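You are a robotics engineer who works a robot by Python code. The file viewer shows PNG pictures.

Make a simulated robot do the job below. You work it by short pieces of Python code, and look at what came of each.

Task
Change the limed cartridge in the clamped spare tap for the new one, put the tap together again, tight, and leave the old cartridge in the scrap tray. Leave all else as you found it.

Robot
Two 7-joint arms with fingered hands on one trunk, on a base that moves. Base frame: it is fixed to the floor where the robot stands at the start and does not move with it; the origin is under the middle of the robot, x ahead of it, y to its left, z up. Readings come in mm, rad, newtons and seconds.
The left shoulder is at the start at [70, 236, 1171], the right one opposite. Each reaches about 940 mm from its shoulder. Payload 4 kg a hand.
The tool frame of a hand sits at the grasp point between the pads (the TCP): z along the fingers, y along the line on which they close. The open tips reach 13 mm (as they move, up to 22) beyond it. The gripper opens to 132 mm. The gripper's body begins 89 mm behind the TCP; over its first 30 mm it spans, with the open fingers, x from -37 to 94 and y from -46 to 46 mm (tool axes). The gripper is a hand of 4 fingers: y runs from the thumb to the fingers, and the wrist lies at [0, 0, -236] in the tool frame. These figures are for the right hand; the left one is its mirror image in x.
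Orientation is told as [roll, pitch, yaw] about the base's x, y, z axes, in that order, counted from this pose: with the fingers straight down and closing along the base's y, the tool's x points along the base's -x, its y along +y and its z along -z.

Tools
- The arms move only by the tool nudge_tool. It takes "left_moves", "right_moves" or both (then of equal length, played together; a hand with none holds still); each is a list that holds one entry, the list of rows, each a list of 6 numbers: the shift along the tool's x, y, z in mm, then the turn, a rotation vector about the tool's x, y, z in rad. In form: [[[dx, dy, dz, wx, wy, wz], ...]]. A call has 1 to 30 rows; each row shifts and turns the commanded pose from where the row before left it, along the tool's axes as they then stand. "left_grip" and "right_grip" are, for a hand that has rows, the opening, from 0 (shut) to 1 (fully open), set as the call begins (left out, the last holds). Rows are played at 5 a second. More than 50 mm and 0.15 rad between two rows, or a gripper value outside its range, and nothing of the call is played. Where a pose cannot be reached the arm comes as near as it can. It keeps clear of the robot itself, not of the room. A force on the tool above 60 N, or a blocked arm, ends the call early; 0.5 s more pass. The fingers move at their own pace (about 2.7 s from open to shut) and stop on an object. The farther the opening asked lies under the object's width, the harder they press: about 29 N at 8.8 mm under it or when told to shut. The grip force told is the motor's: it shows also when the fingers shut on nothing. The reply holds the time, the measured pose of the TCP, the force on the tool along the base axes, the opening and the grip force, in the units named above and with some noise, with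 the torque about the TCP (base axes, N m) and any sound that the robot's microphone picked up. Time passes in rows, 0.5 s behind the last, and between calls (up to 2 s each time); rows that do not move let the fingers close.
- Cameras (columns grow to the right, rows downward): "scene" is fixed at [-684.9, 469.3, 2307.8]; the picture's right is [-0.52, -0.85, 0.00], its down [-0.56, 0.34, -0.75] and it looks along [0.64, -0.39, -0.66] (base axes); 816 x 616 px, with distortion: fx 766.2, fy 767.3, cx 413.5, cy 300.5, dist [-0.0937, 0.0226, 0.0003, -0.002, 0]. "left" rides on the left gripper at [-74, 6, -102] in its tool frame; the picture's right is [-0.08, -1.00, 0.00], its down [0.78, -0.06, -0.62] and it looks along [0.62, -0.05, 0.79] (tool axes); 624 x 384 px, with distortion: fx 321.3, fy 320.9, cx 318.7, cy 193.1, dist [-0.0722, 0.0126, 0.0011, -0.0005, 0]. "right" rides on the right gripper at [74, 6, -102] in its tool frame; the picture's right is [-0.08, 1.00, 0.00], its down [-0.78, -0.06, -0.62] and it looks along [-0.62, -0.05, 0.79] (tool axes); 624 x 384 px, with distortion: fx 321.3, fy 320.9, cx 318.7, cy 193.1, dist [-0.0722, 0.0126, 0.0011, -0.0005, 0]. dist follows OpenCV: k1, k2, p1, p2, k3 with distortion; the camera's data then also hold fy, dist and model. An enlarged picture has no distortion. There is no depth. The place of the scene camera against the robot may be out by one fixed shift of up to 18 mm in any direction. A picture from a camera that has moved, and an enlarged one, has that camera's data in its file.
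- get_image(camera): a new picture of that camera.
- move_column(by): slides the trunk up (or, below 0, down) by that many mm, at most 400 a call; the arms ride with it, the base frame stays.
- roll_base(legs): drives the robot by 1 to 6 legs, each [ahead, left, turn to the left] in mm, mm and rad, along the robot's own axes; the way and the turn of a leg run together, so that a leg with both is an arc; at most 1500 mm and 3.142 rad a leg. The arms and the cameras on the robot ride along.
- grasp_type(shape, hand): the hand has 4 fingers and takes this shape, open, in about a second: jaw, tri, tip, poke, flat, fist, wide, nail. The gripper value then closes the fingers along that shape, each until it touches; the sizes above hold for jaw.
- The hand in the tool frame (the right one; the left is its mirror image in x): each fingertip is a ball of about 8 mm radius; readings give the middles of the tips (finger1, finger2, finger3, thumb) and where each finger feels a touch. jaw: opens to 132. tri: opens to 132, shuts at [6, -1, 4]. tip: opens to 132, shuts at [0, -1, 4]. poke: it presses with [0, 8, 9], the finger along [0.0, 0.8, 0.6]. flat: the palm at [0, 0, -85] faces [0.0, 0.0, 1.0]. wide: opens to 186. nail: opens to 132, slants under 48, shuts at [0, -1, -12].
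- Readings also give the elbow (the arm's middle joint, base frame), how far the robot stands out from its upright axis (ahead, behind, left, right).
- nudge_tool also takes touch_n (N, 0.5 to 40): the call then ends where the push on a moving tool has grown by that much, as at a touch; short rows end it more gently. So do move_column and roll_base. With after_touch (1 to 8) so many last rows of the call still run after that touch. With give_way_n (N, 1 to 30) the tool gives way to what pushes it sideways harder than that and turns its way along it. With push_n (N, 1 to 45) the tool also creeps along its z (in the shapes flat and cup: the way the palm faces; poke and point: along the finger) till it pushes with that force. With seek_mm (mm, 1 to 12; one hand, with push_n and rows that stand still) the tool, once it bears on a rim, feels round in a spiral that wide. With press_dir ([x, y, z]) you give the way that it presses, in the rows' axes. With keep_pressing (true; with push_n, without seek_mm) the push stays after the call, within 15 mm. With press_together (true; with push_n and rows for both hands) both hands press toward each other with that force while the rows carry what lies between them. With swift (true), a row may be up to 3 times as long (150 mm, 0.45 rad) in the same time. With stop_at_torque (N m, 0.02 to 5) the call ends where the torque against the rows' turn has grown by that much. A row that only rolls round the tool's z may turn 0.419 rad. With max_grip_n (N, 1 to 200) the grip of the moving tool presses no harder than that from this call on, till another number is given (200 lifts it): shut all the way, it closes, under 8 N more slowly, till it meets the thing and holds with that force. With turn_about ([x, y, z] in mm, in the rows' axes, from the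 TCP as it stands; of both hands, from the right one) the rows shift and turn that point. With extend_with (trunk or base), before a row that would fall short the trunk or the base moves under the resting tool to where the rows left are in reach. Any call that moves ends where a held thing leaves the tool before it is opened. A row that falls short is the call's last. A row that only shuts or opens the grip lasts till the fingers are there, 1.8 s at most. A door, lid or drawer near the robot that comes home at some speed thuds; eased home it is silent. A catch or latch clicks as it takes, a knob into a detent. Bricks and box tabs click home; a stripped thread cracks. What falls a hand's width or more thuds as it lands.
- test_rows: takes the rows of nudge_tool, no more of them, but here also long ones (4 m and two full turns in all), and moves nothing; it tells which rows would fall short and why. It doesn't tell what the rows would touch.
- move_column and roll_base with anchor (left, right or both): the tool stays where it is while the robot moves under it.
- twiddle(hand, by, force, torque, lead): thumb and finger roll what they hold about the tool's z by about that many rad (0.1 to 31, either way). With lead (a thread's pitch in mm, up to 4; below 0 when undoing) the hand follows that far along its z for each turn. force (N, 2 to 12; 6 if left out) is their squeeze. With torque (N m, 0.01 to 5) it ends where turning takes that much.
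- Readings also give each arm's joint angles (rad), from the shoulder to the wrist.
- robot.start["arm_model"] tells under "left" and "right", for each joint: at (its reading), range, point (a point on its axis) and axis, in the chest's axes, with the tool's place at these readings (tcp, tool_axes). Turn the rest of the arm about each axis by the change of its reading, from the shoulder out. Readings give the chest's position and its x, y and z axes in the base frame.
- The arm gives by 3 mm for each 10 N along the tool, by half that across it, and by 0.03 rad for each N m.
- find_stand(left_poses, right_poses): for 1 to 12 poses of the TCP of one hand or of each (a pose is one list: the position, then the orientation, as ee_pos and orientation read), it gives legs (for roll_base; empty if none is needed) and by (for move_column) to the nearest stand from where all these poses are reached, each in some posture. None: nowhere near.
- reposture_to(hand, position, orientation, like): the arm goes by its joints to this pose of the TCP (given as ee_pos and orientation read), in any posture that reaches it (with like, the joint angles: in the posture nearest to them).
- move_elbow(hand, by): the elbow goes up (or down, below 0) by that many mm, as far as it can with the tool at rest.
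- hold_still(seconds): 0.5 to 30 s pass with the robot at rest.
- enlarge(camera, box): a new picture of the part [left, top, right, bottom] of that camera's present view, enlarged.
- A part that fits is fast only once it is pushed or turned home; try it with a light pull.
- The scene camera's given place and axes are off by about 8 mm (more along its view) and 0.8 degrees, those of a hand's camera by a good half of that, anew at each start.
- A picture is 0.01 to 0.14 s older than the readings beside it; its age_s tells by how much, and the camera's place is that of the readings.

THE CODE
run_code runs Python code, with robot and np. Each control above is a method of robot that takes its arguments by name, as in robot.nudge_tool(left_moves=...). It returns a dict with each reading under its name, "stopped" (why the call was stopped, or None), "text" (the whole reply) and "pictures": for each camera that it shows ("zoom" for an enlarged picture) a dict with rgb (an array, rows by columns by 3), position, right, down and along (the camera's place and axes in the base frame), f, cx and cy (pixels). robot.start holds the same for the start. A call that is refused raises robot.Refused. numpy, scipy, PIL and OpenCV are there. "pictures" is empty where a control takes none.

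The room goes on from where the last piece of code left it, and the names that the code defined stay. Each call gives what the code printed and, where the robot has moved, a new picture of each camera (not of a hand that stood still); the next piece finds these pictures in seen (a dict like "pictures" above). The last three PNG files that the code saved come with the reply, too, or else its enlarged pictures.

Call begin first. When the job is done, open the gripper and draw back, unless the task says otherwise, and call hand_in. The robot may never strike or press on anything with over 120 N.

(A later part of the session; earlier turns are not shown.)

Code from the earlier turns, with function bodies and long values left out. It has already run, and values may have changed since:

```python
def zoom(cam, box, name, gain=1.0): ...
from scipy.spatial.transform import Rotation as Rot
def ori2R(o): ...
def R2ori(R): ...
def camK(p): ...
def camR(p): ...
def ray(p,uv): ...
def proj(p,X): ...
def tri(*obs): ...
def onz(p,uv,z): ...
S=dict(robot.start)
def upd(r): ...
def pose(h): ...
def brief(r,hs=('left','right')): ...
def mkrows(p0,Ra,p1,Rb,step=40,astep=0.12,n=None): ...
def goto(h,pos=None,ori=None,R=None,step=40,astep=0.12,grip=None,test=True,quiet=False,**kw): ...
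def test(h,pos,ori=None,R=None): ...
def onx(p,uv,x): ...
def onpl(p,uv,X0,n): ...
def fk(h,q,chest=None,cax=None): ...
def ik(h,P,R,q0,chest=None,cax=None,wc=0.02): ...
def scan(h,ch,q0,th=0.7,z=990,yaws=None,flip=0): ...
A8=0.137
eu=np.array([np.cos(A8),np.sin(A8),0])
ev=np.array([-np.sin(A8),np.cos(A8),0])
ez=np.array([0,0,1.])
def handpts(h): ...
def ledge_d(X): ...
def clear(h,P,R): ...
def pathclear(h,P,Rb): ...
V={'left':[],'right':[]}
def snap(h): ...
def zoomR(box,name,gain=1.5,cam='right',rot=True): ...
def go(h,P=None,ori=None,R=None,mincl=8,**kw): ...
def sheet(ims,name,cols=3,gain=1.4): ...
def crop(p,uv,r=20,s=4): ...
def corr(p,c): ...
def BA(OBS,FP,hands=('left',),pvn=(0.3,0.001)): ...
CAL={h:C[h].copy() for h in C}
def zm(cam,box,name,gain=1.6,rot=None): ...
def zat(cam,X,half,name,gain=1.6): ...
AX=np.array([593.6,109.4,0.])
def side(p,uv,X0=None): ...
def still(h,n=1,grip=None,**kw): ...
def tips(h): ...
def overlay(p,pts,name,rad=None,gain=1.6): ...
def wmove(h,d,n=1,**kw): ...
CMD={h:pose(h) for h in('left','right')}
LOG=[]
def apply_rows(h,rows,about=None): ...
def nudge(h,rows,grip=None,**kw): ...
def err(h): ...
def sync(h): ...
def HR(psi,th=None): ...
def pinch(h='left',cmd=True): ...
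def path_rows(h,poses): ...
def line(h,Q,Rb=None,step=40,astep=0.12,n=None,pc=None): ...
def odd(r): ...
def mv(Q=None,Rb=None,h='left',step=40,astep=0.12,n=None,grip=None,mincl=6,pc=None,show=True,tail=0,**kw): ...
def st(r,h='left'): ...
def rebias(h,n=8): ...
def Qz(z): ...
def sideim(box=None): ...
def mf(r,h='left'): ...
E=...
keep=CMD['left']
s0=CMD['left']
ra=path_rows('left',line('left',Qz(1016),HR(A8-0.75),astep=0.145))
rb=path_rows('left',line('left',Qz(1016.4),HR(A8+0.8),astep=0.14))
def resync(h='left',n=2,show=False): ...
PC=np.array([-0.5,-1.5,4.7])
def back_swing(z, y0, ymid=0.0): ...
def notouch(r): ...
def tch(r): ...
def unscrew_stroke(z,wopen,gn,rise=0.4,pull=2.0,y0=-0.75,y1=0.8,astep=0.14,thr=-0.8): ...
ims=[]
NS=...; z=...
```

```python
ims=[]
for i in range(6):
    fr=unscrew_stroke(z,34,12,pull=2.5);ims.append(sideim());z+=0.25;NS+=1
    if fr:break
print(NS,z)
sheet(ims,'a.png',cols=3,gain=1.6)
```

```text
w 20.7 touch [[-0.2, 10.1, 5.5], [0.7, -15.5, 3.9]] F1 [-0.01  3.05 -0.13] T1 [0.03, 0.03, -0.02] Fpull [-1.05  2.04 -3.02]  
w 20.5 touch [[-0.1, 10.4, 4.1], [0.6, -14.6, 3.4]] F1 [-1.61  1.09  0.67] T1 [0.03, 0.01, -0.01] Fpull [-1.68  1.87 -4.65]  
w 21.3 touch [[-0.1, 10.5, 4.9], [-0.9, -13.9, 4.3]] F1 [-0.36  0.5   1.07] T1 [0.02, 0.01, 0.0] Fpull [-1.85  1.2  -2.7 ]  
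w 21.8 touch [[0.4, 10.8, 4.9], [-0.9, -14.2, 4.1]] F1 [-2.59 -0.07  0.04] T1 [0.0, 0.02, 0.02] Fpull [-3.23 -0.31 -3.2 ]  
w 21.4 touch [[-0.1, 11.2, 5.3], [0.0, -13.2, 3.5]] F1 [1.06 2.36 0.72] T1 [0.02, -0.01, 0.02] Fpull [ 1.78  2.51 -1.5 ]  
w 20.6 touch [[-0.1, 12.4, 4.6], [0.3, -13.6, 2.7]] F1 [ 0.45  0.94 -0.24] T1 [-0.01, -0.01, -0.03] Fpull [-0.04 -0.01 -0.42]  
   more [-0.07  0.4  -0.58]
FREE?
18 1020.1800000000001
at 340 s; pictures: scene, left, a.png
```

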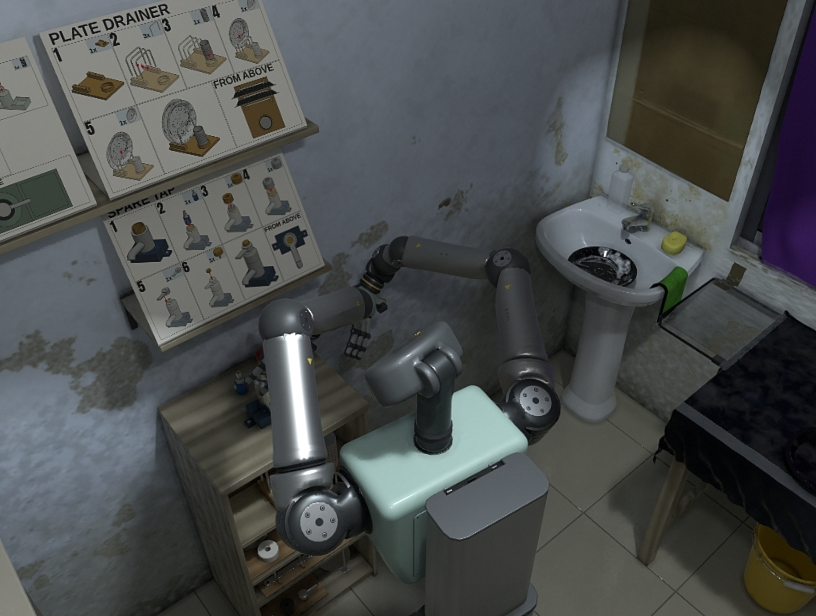

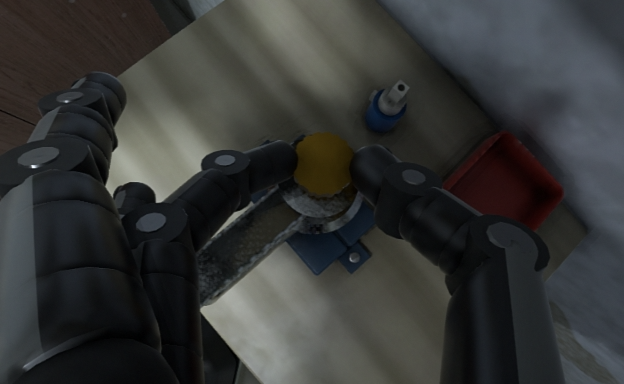

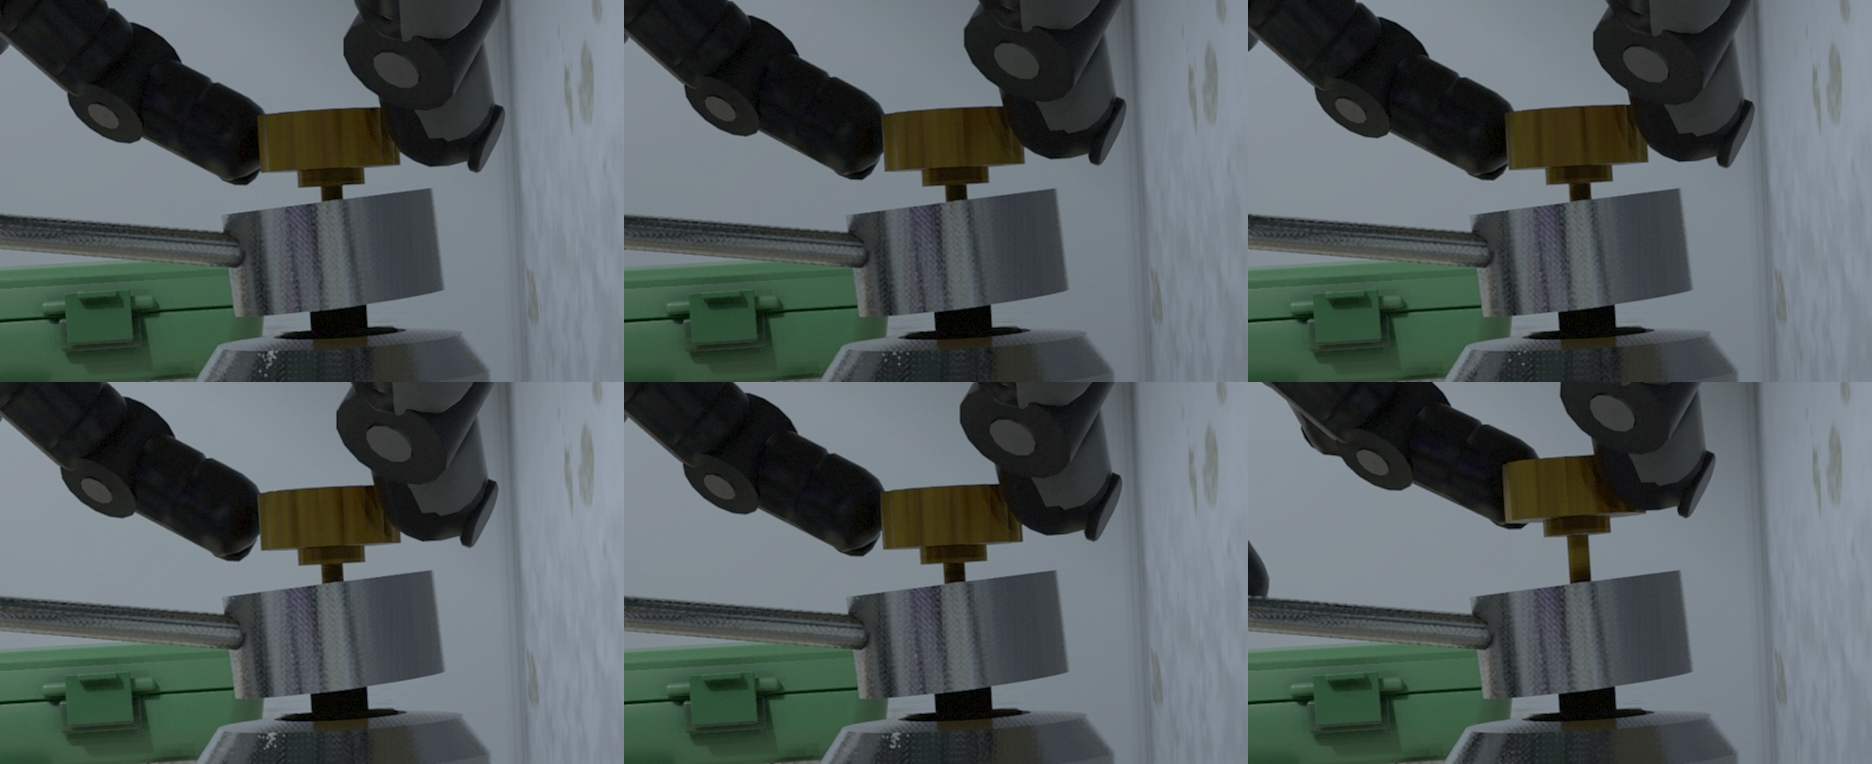

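```python
print(pinch())
r=mv(Qz(1020.6),step=1.5,tail=3)
r=still('left',1,grip=50/132);st(r)
ims=[sideim()]
resync('left',1)
mv(Qz(1020),HR(A8+0.3),astep=0.145);mv(Qz(1020),HR(A8));resync('left',2)
mv(Qz(998.5),HR(A8),step=6)
ims.append(sideim());sheet(ims,'a.png',cols=2,gain=1.6)
z2=zat('left',[593.6,109.4,1005],35,'b.png')
```

```text
[ 593.    109.4  1024.33]
t341 pinch [ 593.7  106.8 1020.2] yaw 0.938 err [ 0.7 -2.6 -0.4 -2.4  1.8  1. ] F [-0.01, 0.14, -0.46] T [0.0, -0.02, 0.02] w 20.4 g 12.3  {'left_touch': [None, [-1.0, 12.6, 4.9], None, [0.5, -14.1, 3.0]]}
t343 pinch [ 593.7  106.6 1020.3] yaw 0.938 err [ 0.7 -2.8 -0.3 -2.4  1.8  1. ] F [0.07, 0.2, 0.02] T [0.05, 0.02, 0.02] w 48.3 g 0.0  
t344 pinch [ 592.4  112.1 1020.7] yaw 0.435 err [-0.6  2.7  0.7 -1.3  2.7 -2. ] F [-0.1, -0.1, -0.3] T [0.02, -0.01, 0.01] w 48.4 g 0.0  
t345 pinch [ 592.2  110.9 1020.5] yaw 0.138 err [-0.8  1.5  0.5 -3.3 -6.5 -3.3] F [-0.1, 0.1, 0.6] T [-0.03, 0.02, 0.01] w 48.4 g 0.0  
t347 pinch [592.2 109.4 997.9] yaw 0.134 err [-0.8  0.  -0.6  1.8  2.3 -0.9] F [-0.6, -0.3, -0.5] T [0.01, -0.01, 0.01] w 48.4 g 0.0
at 347 s; pictures: scene, left, a.png, b.png
```

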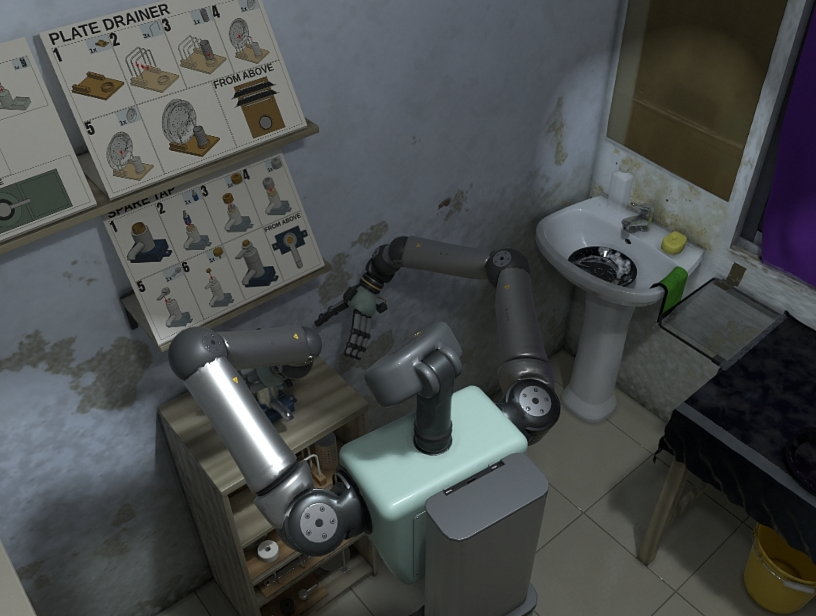

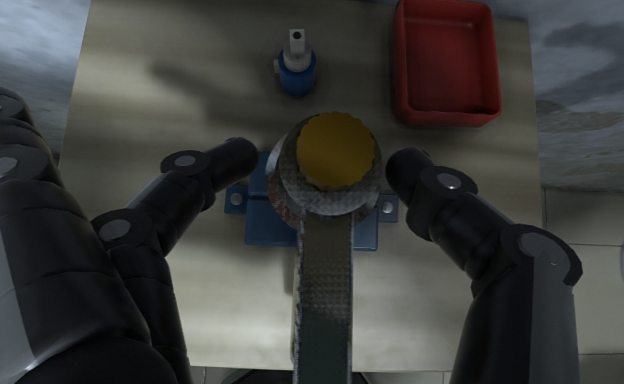

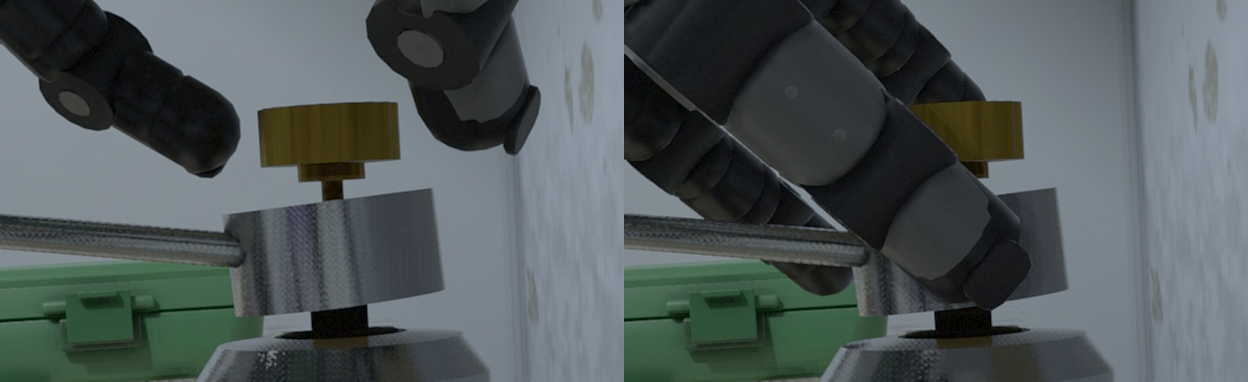

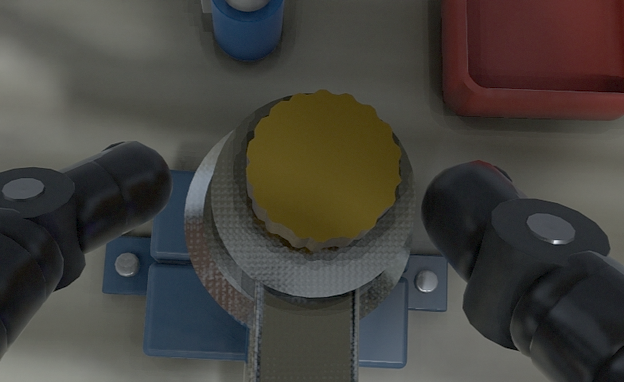

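```python
ZT=852.5
def uv_(X): d=np.array(X,float)-AX;return np.array([d@eu,d@ev,X[2]]).round(1)
def UV(u,v,z): return AX+u*eu+v*ev+z*ez
c=lambda i:corr(V['left'][i],CAL['left'])
print('front-left',uv_(onz(c(0),(191,240),ZT)),'back-left',uv_(onz(c(5),(107,76),ZT)),uv_(onz(c(2),(111,10),ZT)),'back-right',uv_(onz(c(2),(505,42),ZT)))
print('tray',[uv_(onz(c(2),p,ZT+28)) for p in [(387,23),(468,28),(476,131),(392,128)]])
TH=0.8
mv(np.array([592.6,108.3,998.5]),HR(A8,0.885))
r=still('left',4,grip=0.0,max_grip_n=20);st(r)
ims=[sideim()]
mv(np.array([592.8,108.3,1000]),HR(A8,0.8),astep=0.03,tail=3)
ims.append(sideim())
r=mv(np.array([592.8,108.3,1004]),step=1,tail=3)
ims.append(sideim());sheet(ims,'a.png',cols=3,gain=1.6)
```

```text
front-left [-134.1  218.   852.5] back-left [195.8 215.  852.5] [199.3 216.9 852.5] back-right [ 198.2 -209.9  852.5]
tray [array([184.1, -67.2, 880.5]), array([ 188.5, -150.6,  880.5]), array([  79.9, -153.6,  880.5]), array([ 76.5, -72.2, 880.5])]
t347 pinch [592.5 107.5 998.2] yaw 0.133 err [-0.1 -0.8 -0.3  2.2  2.3 -0.9] F [0.3, 1.0, -0.4] T [0.01, 0.01, -0.03] w 48.4 g 0.1  
t349 pinch [593.  108.2 998. ] yaw 0.133 err [ 0.4 -0.1 -0.5  1.6  2.2 -1.7] F [1.01, 0.27, -0.09] T [0.03, 0.03, -0.03] w 32.9 g 20.2  {'left_touch': [None, [0.4, 17.5, 3.6], None, [-0.3, -20.1, 4.3]]}
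t351 pinch [ 592.7  107.8 1000.3] yaw 0.137 err [-0.1 -0.6  0.3  4.1  0.6  4.3] F [1.02, -0.11, -0.6] T [0.03, -0.03, 0.01] w 32.8 g 20.2  {'left_touch': [None, [1.3, 17.6, 4.2], None, [-1.5, -19.9, 4.3]]}
t352 pinch [ 594.3  108.2 1003.7] yaw 0.135 err [ 1.5 -0.1 -0.3  4.   1.6  2.3] F [-0.51, -0.59, -1.63] T [0.01, -0.01, 0.04] w 32.8 g 20.5  {'left_touch': [None, [1.3, 18.7, 3.6], None, [-1.3, -19.7, 4.4]]}
at 352 s; pictures: scene, left, a.png
```

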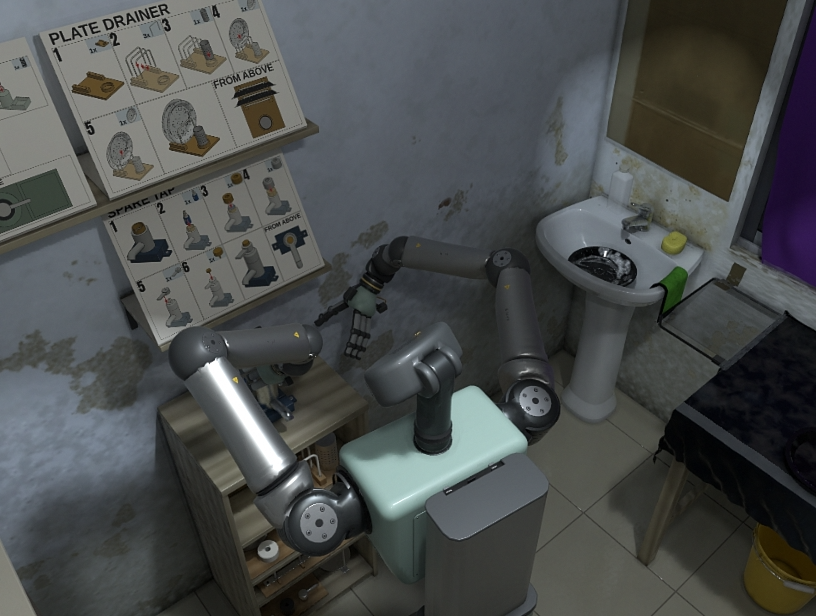

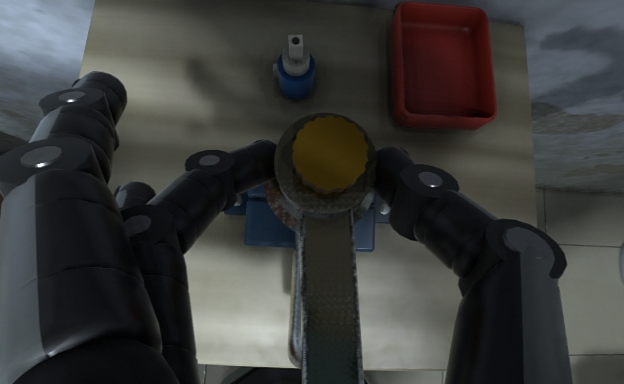

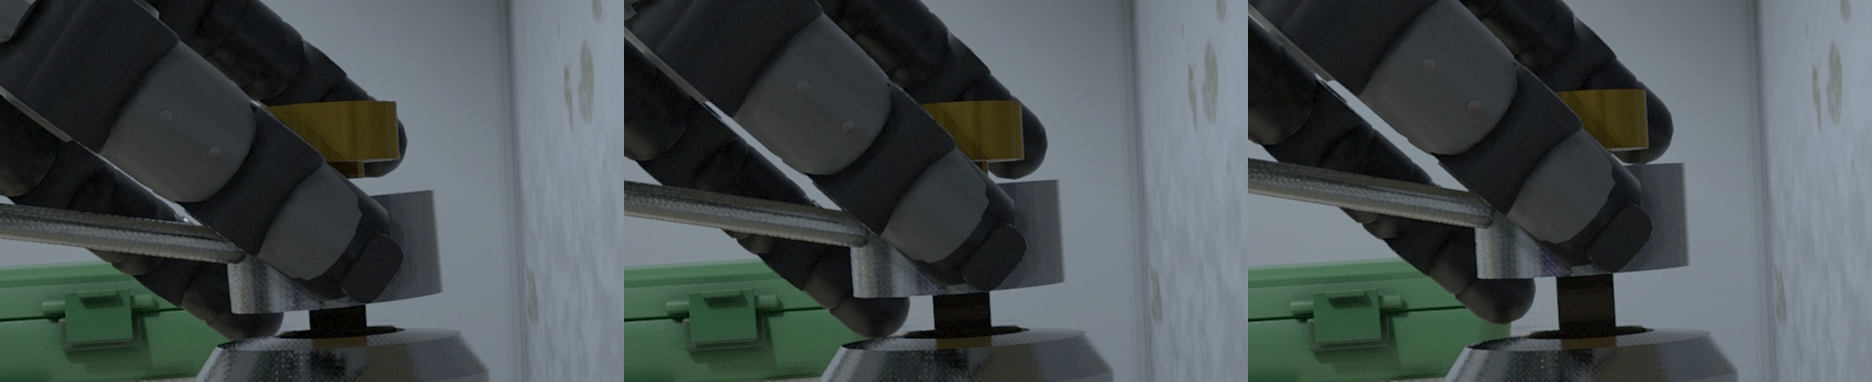

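```python
ims=[]
for zz in (1009,1014,1024):
    r=mv(np.array([592.8,108.3,zz]),step=2,tail=3);ims.append(sideim([275,205,389,276]))
sheet(ims,'a.png',cols=3,gain=1.6)
print(tips('left'))
```

```text
t354 pinch [ 592.6  109.4 1008.8] yaw 0.135 err [-0.2  1.1 -0.2  4.1  0.6  2.3] F [0.15, 0.42, -1.54] T [0.03, -0.03, -0.02] w 32.3 g 20.1  {'left_touch': [None, [1.0, 18.3, 4.1], None, [-1.0, -20.1, 3.9]]}
t355 pinch [ 592.6  109.  1013.2] yaw 0.135 err [-0.2  0.7 -0.8  4.1  0.6  2.3] F [-0.2, 0.1, -1.08] T [-0.03, 0.0, 0.01] w 32.3 g 20.1  {'left_touch': [None, [1.3, 18.6, 4.3], None, [-1.1, -19.5, 4.3]]}
t357 pinch [ 592.6  108.2 1024. ] yaw 0.135 err [-0.2 -0.1 -0.   4.1  0.6  2.3] F [0.05, -0.07, -1.03] T [-0.02, -0.05, 0.0] w 32.3 g 20.1  {'left_touch': [None, [0.8, 17.8, 3.8], None, [-0.9, -20.0, 4.2]]}
[[ 596.88   188.55  1040.02 ]
 [ 589.009  132.385 1022.875]
 [ 564.758  184.286 1007.088]
 [ 594.225   83.728 1025.052]]
at 357 s; pictures: scene, left, a.png
```

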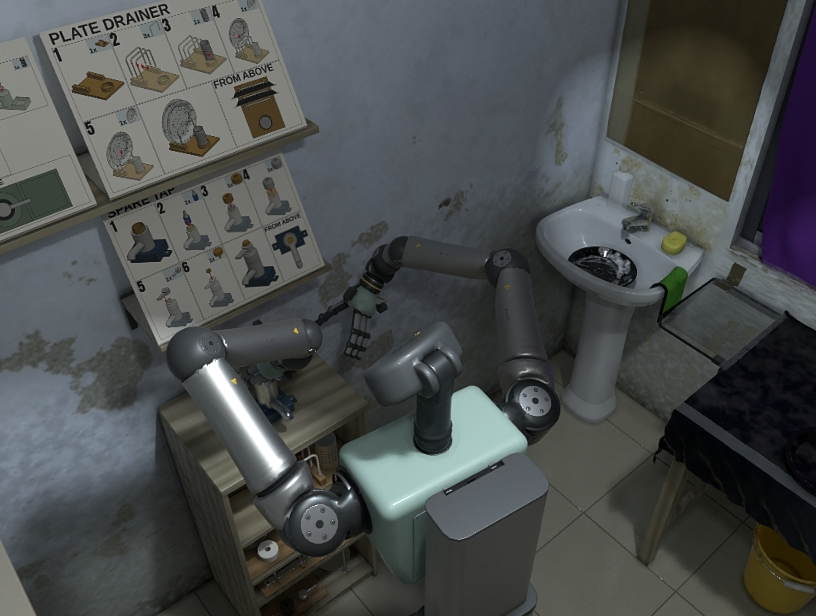

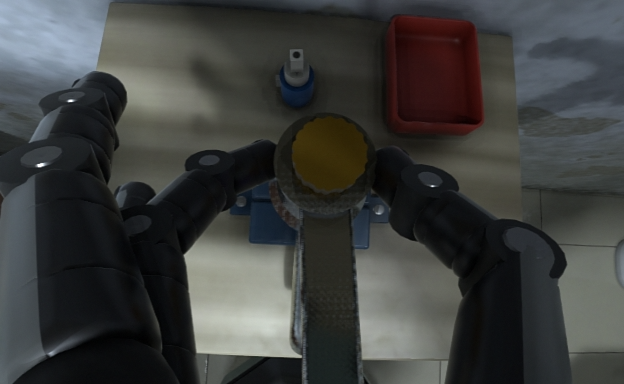

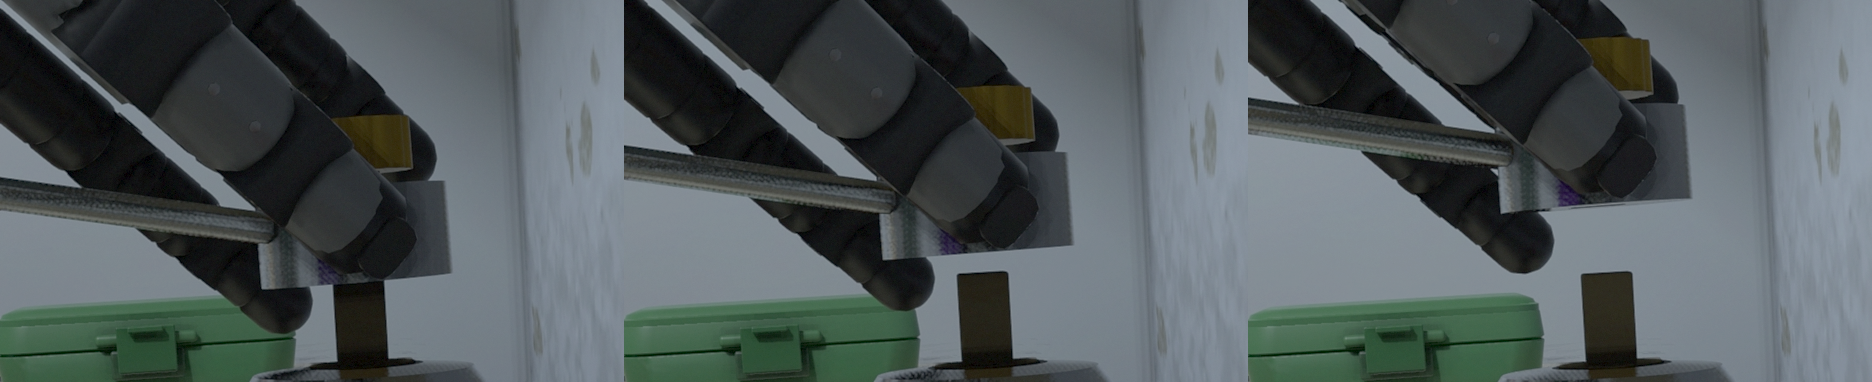

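```python
def armclear(h='left'):
    p,r_,pts=fk(h,S[h+'_joint angles'])
    seg=[pts[3]+(pts[4]-pts[3])*s for s in np.linspace(0,1,8)]+[pts[5]]
    return round(float((ledge_d(np.array(seg))-52).min()))
def tst(Q,Rb=None,h='left'):
    r=robot.test_rows(**{h+'_moves':[path_rows(h,line(h,Q,Rb))]});print(r['text'].split('\n')[0])
LEVER_TAP=np.array([592.8,108.3,998.5])
mv(UV(0,120,1020),step=25);print(armclear())
mv(UV(30,172,980),step=25);print(armclear())
tst(UV(60,172,862))
mv(UV(60,172,910),step=25);print(armclear())
mv(UV(60,172,877),step=15);print(armclear(),S['left_joint angles'])
print([uv_(t) for t in tips('left')])
z1=zat('right',UV(60,172,870),50,'a.png')
```

```text
t359 pinch [ 576.2  227.4 1021. ] yaw 0.135 err [-1.  -0.9  1.   4.   1.6  2.3] F [-0.4, 0.8, -1.4] T [-0.02, 0.0, -0.01] w 32.5 g 20.3  {'left_touch': [None, [0.7, 17.5, 3.9], None, [-0.7, -20.3, 4.1]]}
103
t361 pinch [600.  282.1 981.3] yaw 0.135 err [ 0.2 -1.8  1.3  2.8  0.4  0.9] F [-0.4, -0.8, -0.4] T [-0.02, -0.01, 0.0] w 32.5 g 19.5  {'left_touch': [None, [0.4, 17.8, 4.5], None, [-1.4, -19.9, 3.9]]}
81
every row is in reach
t362 pinch [631.5 287.8 912.2] yaw 0.135 err [ 1.9 -0.2  2.2  4.   1.6  2.3] F [-0.2, 0.3, -1.0] T [0.0, 0.0, 0.01] w 32.4 g 19.3  {'left_touch': [None, [1.1, 17.9, 3.7], None, [-0.8, -20.1, 4.1]]}
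65
t363 pinch [628.9 287.5 877.3] yaw 0.137 err [-0.7 -0.5  0.3  2.6  1.4  2.9] F [0.4, 0.3, -1.0] T [-0.01, -0.01, 0.02] w 32.4 g 20.1  {'left_touch': [None, [0.9, 17.4, 3.9], None, [-1.4, -20.0, 3.7]]}
81 [1.885, 0.892, -2.176, 1.969, -0.796, -0.681, -2.101]
[array([ 74.5, 250.7, 893.2]), array([ 59.2, 194.7, 876.6]), array([ 42. , 250.8, 860.3]), array([ 57.6, 147.1, 878.4])]
at 363 s; pictures: scene, left, a.png
```

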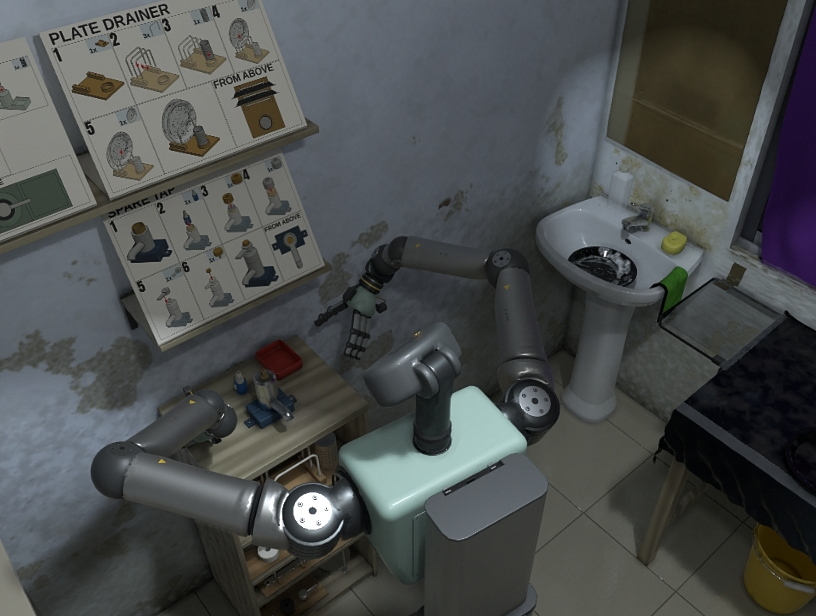

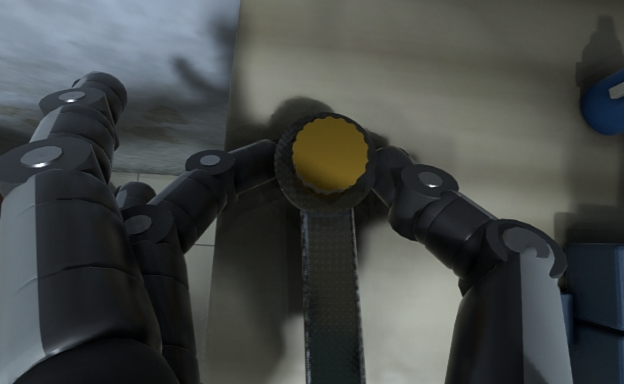

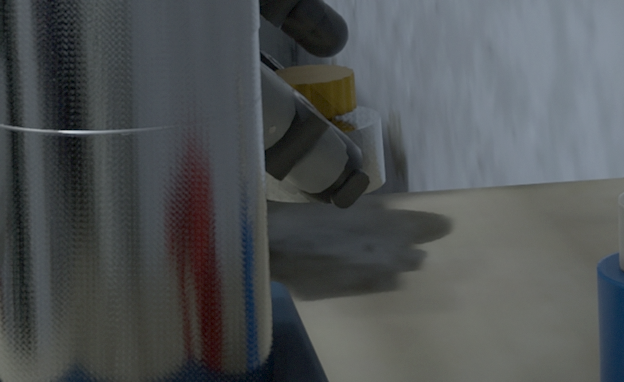

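```python
def down_until(zmin,dF=2.0,step=1.0,base=None,verbose=True,lat=6):
    Q=pinch().copy();r=still('left',4);F0=mf(r) if base is None else np.array(base,float);out=[]
    while Q[2]-step>=zmin-1e-6:
        Q[2]-=step;r=mv(Q,tail=3,show=False);F=mf(r);out.append((round(Q[2],1),F.round(1).tolist()))
        if F[2]-F0[2]>dF or np.linalg.norm((F-F0)[:2])>lat or r['stopped']: break
    if verbose:print('F0',F0,out[-8:],notouch(r) or '')
    return r,(F[2]-F0[2]>dF)
mv(UV(60,172,868),step=5)
r,hit=down_until(855,dF=2.0);st(r)
z1=zat('right',UV(60,172,870),40,'a.png')
```

```text
t364 pinch [629.  287.6 867.5] yaw 0.137 err [-0.6 -0.4 -0.5  2.6  1.4  2.9] F [-0.3, 0.5, -2.0] T [0.02, 0.01, 0.02] w 31.8 g 19.8  {'left_touch': [None, [1.0, 18.0, 3.0], None, [-0.5, -18.4, 3.3]]}
F0 [-0.08  0.01 -1.42] [(np.float64(866.0), [0.3, 0.6, -1.6]), (np.float64(865.0), [-0.4, 0.3, -1.4]), (np.float64(864.0), [0.1, 0.2, -0.9]), (np.float64(863.0), [0.1, 0.0, -1.0]), (np.float64(862.0), [-0.0, 0.2, -1.6]), (np.float64(861.0), [-0.0, -0.1, -1.5]), (np.float64(860.0), [0.1, -0.2, -0.2]), (np.float64(859.0), [0.7, 0.1, 2.2])] 
t373 pinch [628.5 287.6 860.7] yaw 0.137 err [-1.1 -0.4  1.7  1.2  1.2  1.4] F [0.67, 0.13, 2.25] T [-0.06, -0.02, 0.04] w 31.8 g 20.0  {'left_touch': [None, [0.6, 17.8, 4.4], None, [0.3, -21.0, 6.6]]}
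at 373 s; pictures: scene, left, a.png
```

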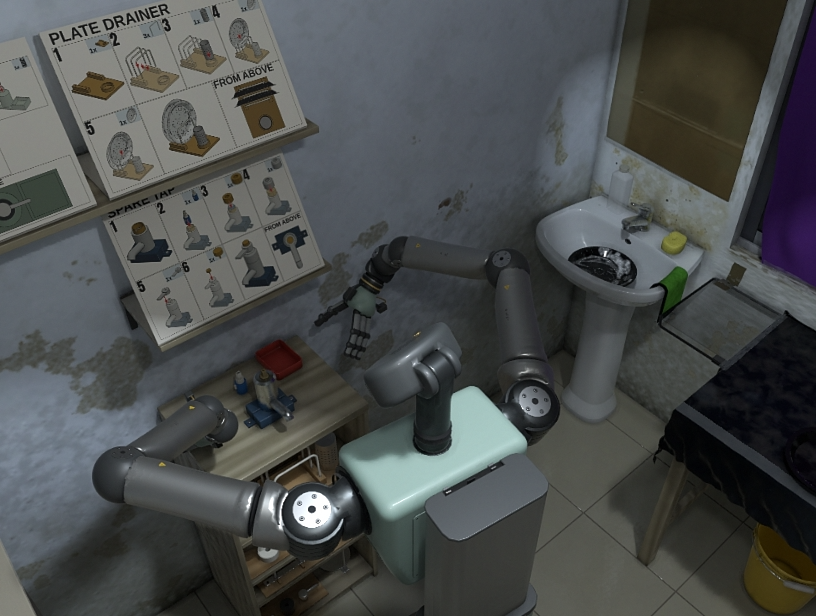

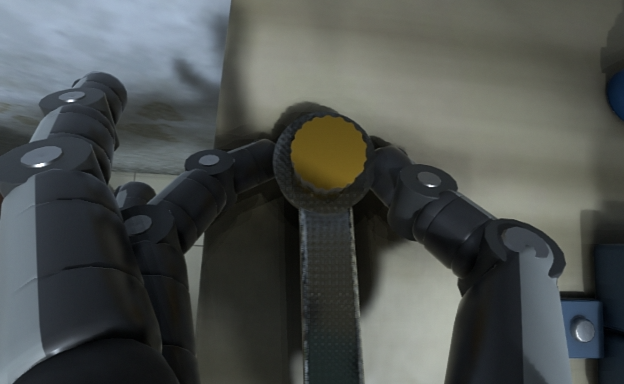

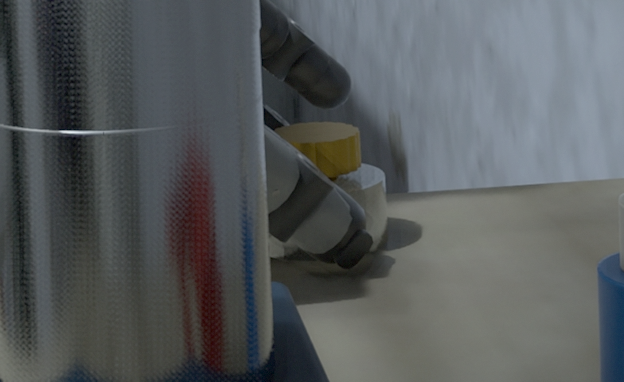

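```python
mv(UV(60,172,860.2),tail=2)
r=still('left',2,grip=50/132);st(r)
LEVER_PARK=UV(60,172,860.2)
pA=zat('left',UV(60,172,870),35,'a.png')
mv(UV(60,172,905),step=10);resync('left',2,True)
z1=zat('right',UV(60,172,870),40,'b.png')
```

```text
t373 pinch [628.2 287.6 860.8] yaw 0.137 err [-1.4 -0.4  0.6  1.9  1.3  2.2] F [0.82, 0.18, 1.6] T [-0.03, -0.05, 0.04] w 31.8 g 19.6  {'left_touch': [None, [1.2, 18.5, 4.1], None, [-0.6, -19.8, 4.5]]}
t375 pinch [628.1 287.4 860.7] yaw 0.137 err [-1.5 -0.6  0.5  2.4  3.4  2.9] F [0.46, 0.22, 0.81] T [-0.02, -0.03, 0.0] w 53.6 g 0.0  {'left_touch': [None, None, None, [6.3, -42.5, 14.4]]}
t377 pinch [630.  287.9 905.4] yaw 0.137 err [ 0.4 -0.1  0.4  1.   3.2  1.4] F [-1.1, -0.5, 0.4] T [0.02, -0.01, 0.04] w 50.4 g 0.0  
bias [-0.5 -0.3  0.4] [1.7 3.3 2.1]
at 377 s; pictures: scene, left, a.png, b.png
```

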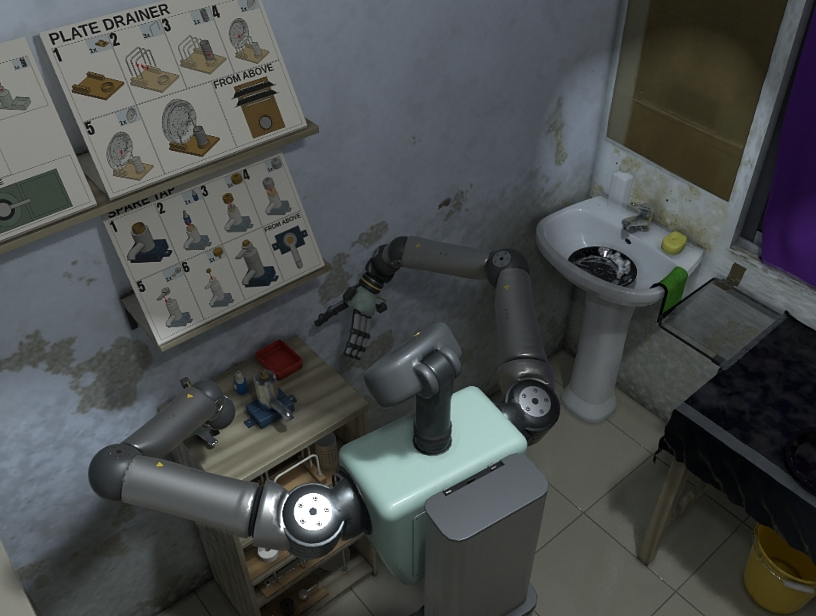

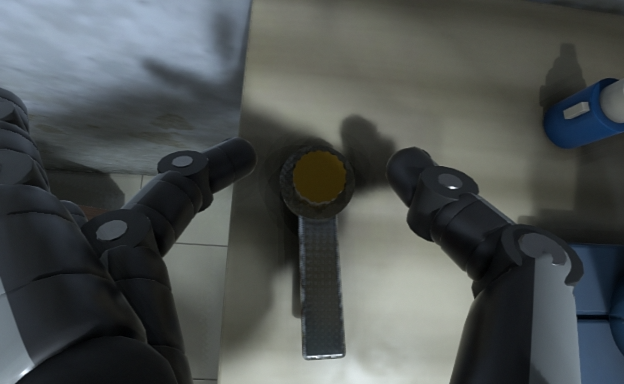

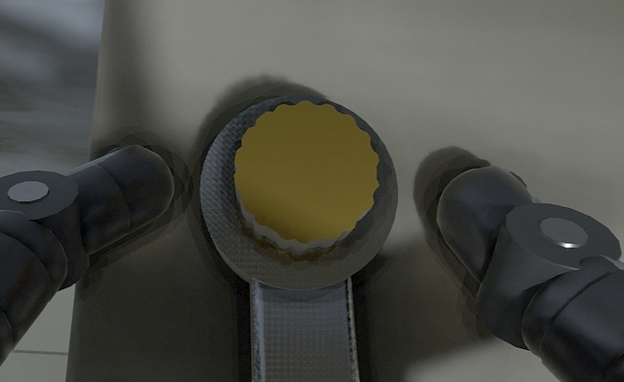

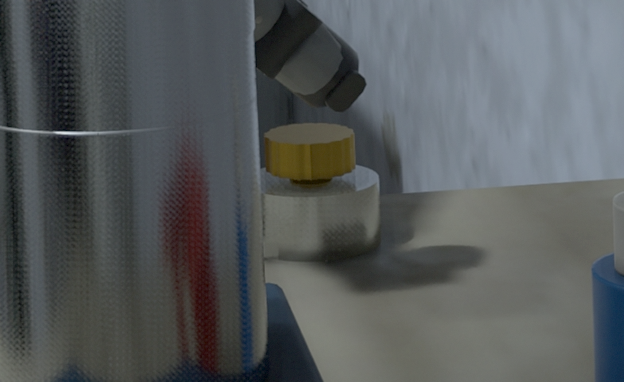

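```python
mv(UV(30,172,980),HR(A8,0.85),step=30,grip=70/132)
mv(UV(0,120,1022),HR(A8,0.9),step=30)
mv(Qz(1022),HR(A8,0.9),step=30);resync('left',3,True)
pT=zat('left',[593.6,109.4,990],35,'a.png')
print([clear('left',Qz(zz)-HR(A8,0.9)@PC,HR(A8,0.9)) for zz in(1030,1040,1045)])
mv(np.array([593.3,109.0,963]),HR(A8,0.9),step=12)
pB=zat('left',[593.6,109.4,975],40,'b.png')
z1=zat('right',[593.6,109.4,965],50,'c.png')
```

```text
t378 pinch [597.9 284.1 980.6] yaw 0.136 err [-1.9  0.3  0.6 -1.9  3.8 -2.5] F [0.1, -0.2, -0.9] T [0.01, -0.03, 0.02] w 69.6 g 0.0  
t379 pinch [ 576.3  228.4 1020.9] yaw 0.130 err [-1.   0.2 -1.1  2.4 -3.7 -4.6] F [0.2, -0.1, 0.1] T [0.0, -0.01, 0.0] w 69.3 g 0.0  
t381 pinch [ 594.1  110.7 1022. ] yaw 0.128 err [ 1.1  1.4 -0.   3.3 -1.6 -5.1] F [0.3, 0.3, -0.3] T [-0.04, 0.0, 0.01] w 69.3 g 0.0  
bias [-0.6  0.6 -0.2] [ 1.3 -0.5 -4.1]
[(26, 200, 206), (22, 200, 216), (21, 200, 221)]
t382 pinch [594.4 108.8 963.3] yaw 0.143 err [ 1.1 -0.1  0.3 -4.2 -5.6 -0.3] F [-0.6, 0.5, -0.6] T [0.0, -0.02, -0.03] w 69.3 g 0.0
at 382 s; pictures: scene, left, a.png, b.png, c.png
```

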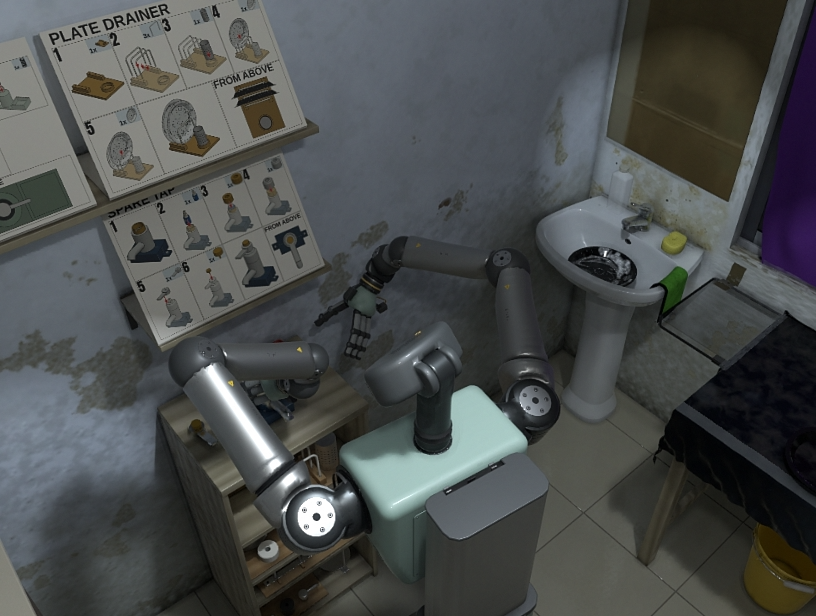

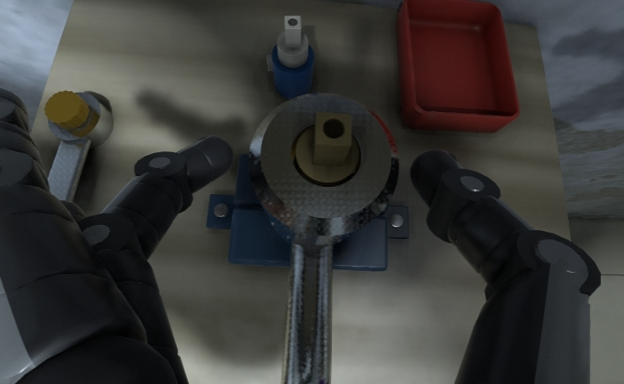

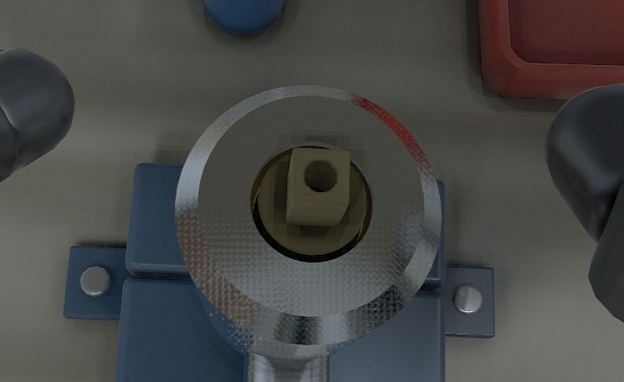

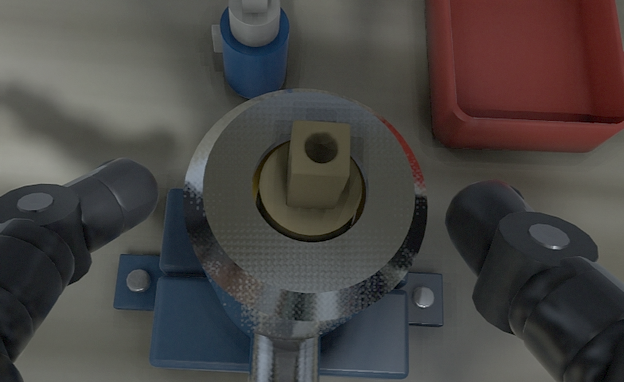

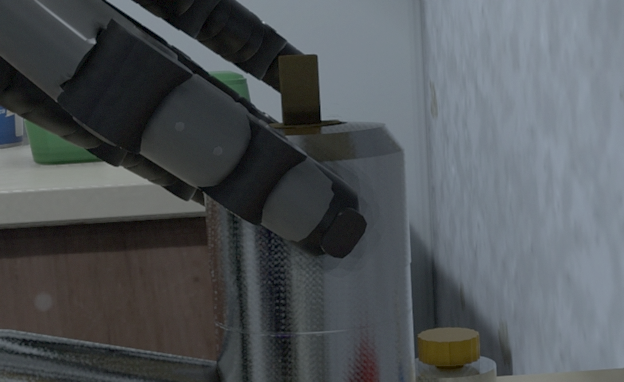

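```python
print(onz(pT,(320,175),1001.3),onz(pB,(321,147),1001.3),onz(pT,(312,203),983),onz(pB,(310,189),983))
COVER_TAP=np.array([591.6,108.6,963])
mv(COVER_TAP)
r=still('left',4,grip=0.0,max_grip_n=20);st(r)
for dz in (1.5,3,6):
    r=mv(COVER_TAP+[0,0,dz],step=1,tail=3)
    if mf(r)[2]<-6:break
z1=zat('right',[593.6,109.4,965],50,'c.png')
```

```text
[ 593.735  108.892 1001.3  ] [ 592.493  110.01  1001.3  ] [593.188 108.786 983.   ] [591.841 109.981 983.   ]
t383 pinch [592.7 107.7 962.2] yaw 0.145 err [ 1.1 -0.9 -0.8 -3.7 -4.6  2.5] F [0.0, 0.1, 0.3] T [0.02, -0.03, -0.02] w 69.3 g 0.0  
t385 pinch [592.7 107.9 962. ] yaw 0.143 err [ 1.1 -0.7 -1.  -3.7 -4.6  0.5] F [-0.27, -0.14, 0.13] T [-0.01, 0.03, -0.01] w 46.8 g 20.1  {'left_touch': [None, [-0.5, 26.1, 5.5], None, [0.3, -27.0, 3.3]]}
t386 pinch [592.  108.1 963.2] yaw 0.143 err [ 0.4 -0.5 -1.3 -3.7 -4.6  0.5] F [0.9, -0.69, -0.41] T [-0.03, 0.01, -0.02] w 46.8 g 20.0  {'left_touch': [None, [-0.3, 25.7, 4.5], None, [0.3, -25.2, 3.2]]}
t387 pinch [592.2 108.1 966.3] yaw 0.143 err [ 0.6 -0.5  0.3 -3.7 -4.6  0.5] F [0.56, -0.69, -0.66] T [-0.02, -0.02, -0.01] w 46.8 g 20.1  {'left_touch': [None, [-0.3, 26.5, 5.0], None, [0.3, -26.3, 2.3]]}
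t388 pinch [591.9 108.3 968.2] yaw 0.143 err [ 0.3 -0.3 -0.8 -3.7 -4.6  0.5] F [0.68, -1.14, -0.77] T [0.01, -0.02, -0.02] w 46.8 g 19.8  {'left_touch': [None, [0.3, 25.7, 5.4], None, [-0.7, -25.7, 3.4]]}
at 389 s; pictures: scene, left, c.png
```

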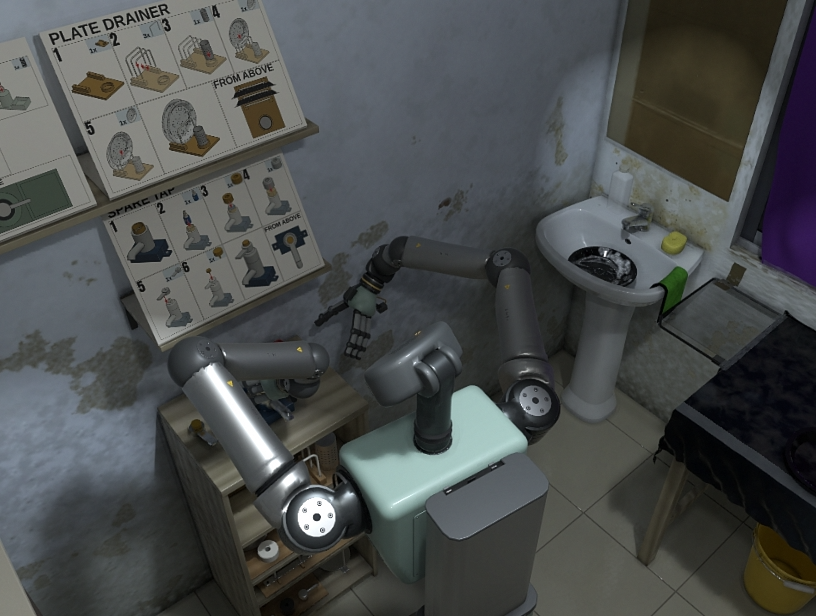

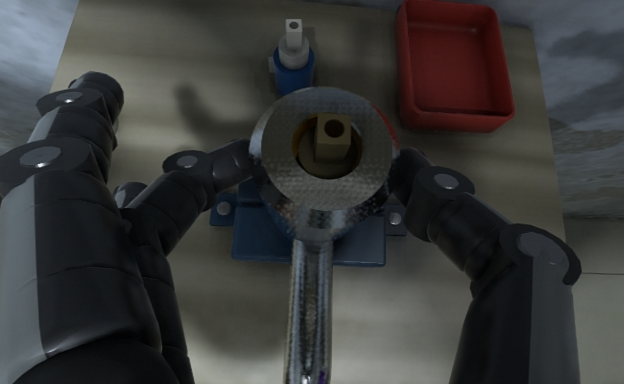

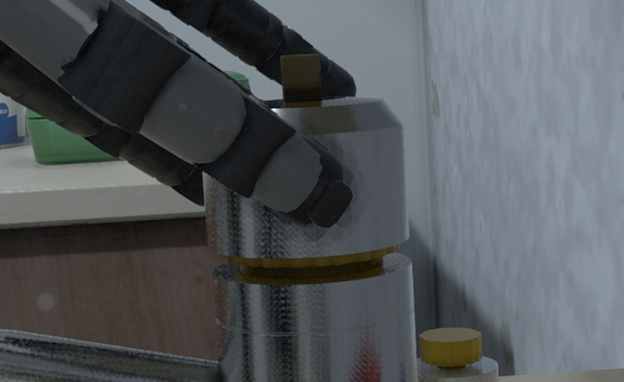

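```python
for zz in (985,1005,1026):
    r=mv([COVER_TAP[0],COVER_TAP[1],zz],step=5,tail=2)
zc=zat('right',[593.6,109.4,990],55,'a.png')
mv(UV(-30,120,1026),step=25)
mv(UV(-85,172,980),step=25)
tst(UV(-85,172,866))
mv(UV(-85,172,878),step=25);print(armclear(),S['left_joint angles'])
print([uv_(t) for t in tips('left')])
z1=zat('right',[593.6,109.4,970],40,'b.png')
```

```text
t390 pinch [593.8 107.1 985.3] yaw 0.143 err [ 2.2 -1.5  0.3 -3.1 -4.5  1.3] F [-0.08, -0.17, -0.6] T [0.0, 0.05, 0.01] w 46.8 g 20.3  {'left_touch': [None, [0.7, 26.1, 5.6], None, [-0.5, -26.2, 3.6]]}
t391 pinch [ 592.1  108.5 1005.4] yaw 0.143 err [ 0.5 -0.1  0.4 -3.7 -4.6  0.5] F [-0.24, -0.34, -0.54] T [0.01, 0.0, 0.01] w 46.8 g 20.2  {'left_touch': [None, [0.9, 25.2, 4.2], None, [0.6, -25.6, 2.7]]}
t393 pinch [ 593.1  108.6 1025.4] yaw 0.143 err [ 1.5 -0.  -0.6 -3.7 -4.6  0.5] F [0.04, -0.53, -0.89] T [0.03, 0.0, -0.03] w 46.8 g 20.1  {'left_touch': [None, [0.4, 27.0, 4.6], None, [-0.1, -25.7, 3.0]]}
t394 pinch [ 546.8  222.9 1024.9] yaw 0.143 err [-0.7 -1.3 -1.1 -3.7 -4.6  0.5] F [-0.2, 0.0, 0.1] T [-0.01, 0.0, -0.01] w 46.8 g 20.2  {'left_touch': [None, [-1.0, 26.7, 5.2], None, [0.6, -27.3, 3.1]]}
t396 pinch [501.7 256.1 989.9] yaw 0.138 err [ 15.8 -12.1   9.9   0.2   3.1   1.8] F [0.0, -0.1, 0.2] T [-0.01, 0.0, 0.02] w 46.8 g 19.6  {'left_touch': [None, [-0.3, 25.6, 5.3], None, [-0.6, -26.0, 3.4]], 'left hand out of reach, approached as far as the arm can': 'row 4 (row 4: joint 4, 5 at its end (1 is at the shoulder); short by 20.0 mm and 0.0 rad)'}
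Traceback (most recent call last):
  File "code55", line 6, in <module>
    mv(UV(-85,172,980),step=25)
    ~~^^^^^^^^^^^^^^^^^^^^^^^^^
  File "code37", line 46, in mv
    if any('out of reach' in k for k in r): raise RuntimeError('fell short '+str(odd(r)))
                                            ^^^^^^^^^^^^^^^^^^^^^^^^^^^^^^^^^^^^^^^^^^^^^
RuntimeError: fell short {'left_touch': [None, [-0.3, 25.6, 5.3], None, [-0.6, -26.0, 3.4]], 'left hand out of reach, approached as far as the arm can': 'row 4 (row 4: joint 4, 5 at its end (1 is at the shoulder); short by 20.0 mm and 0.0 rad)'}
at 396 s; pictures: scene, left, a.png
```

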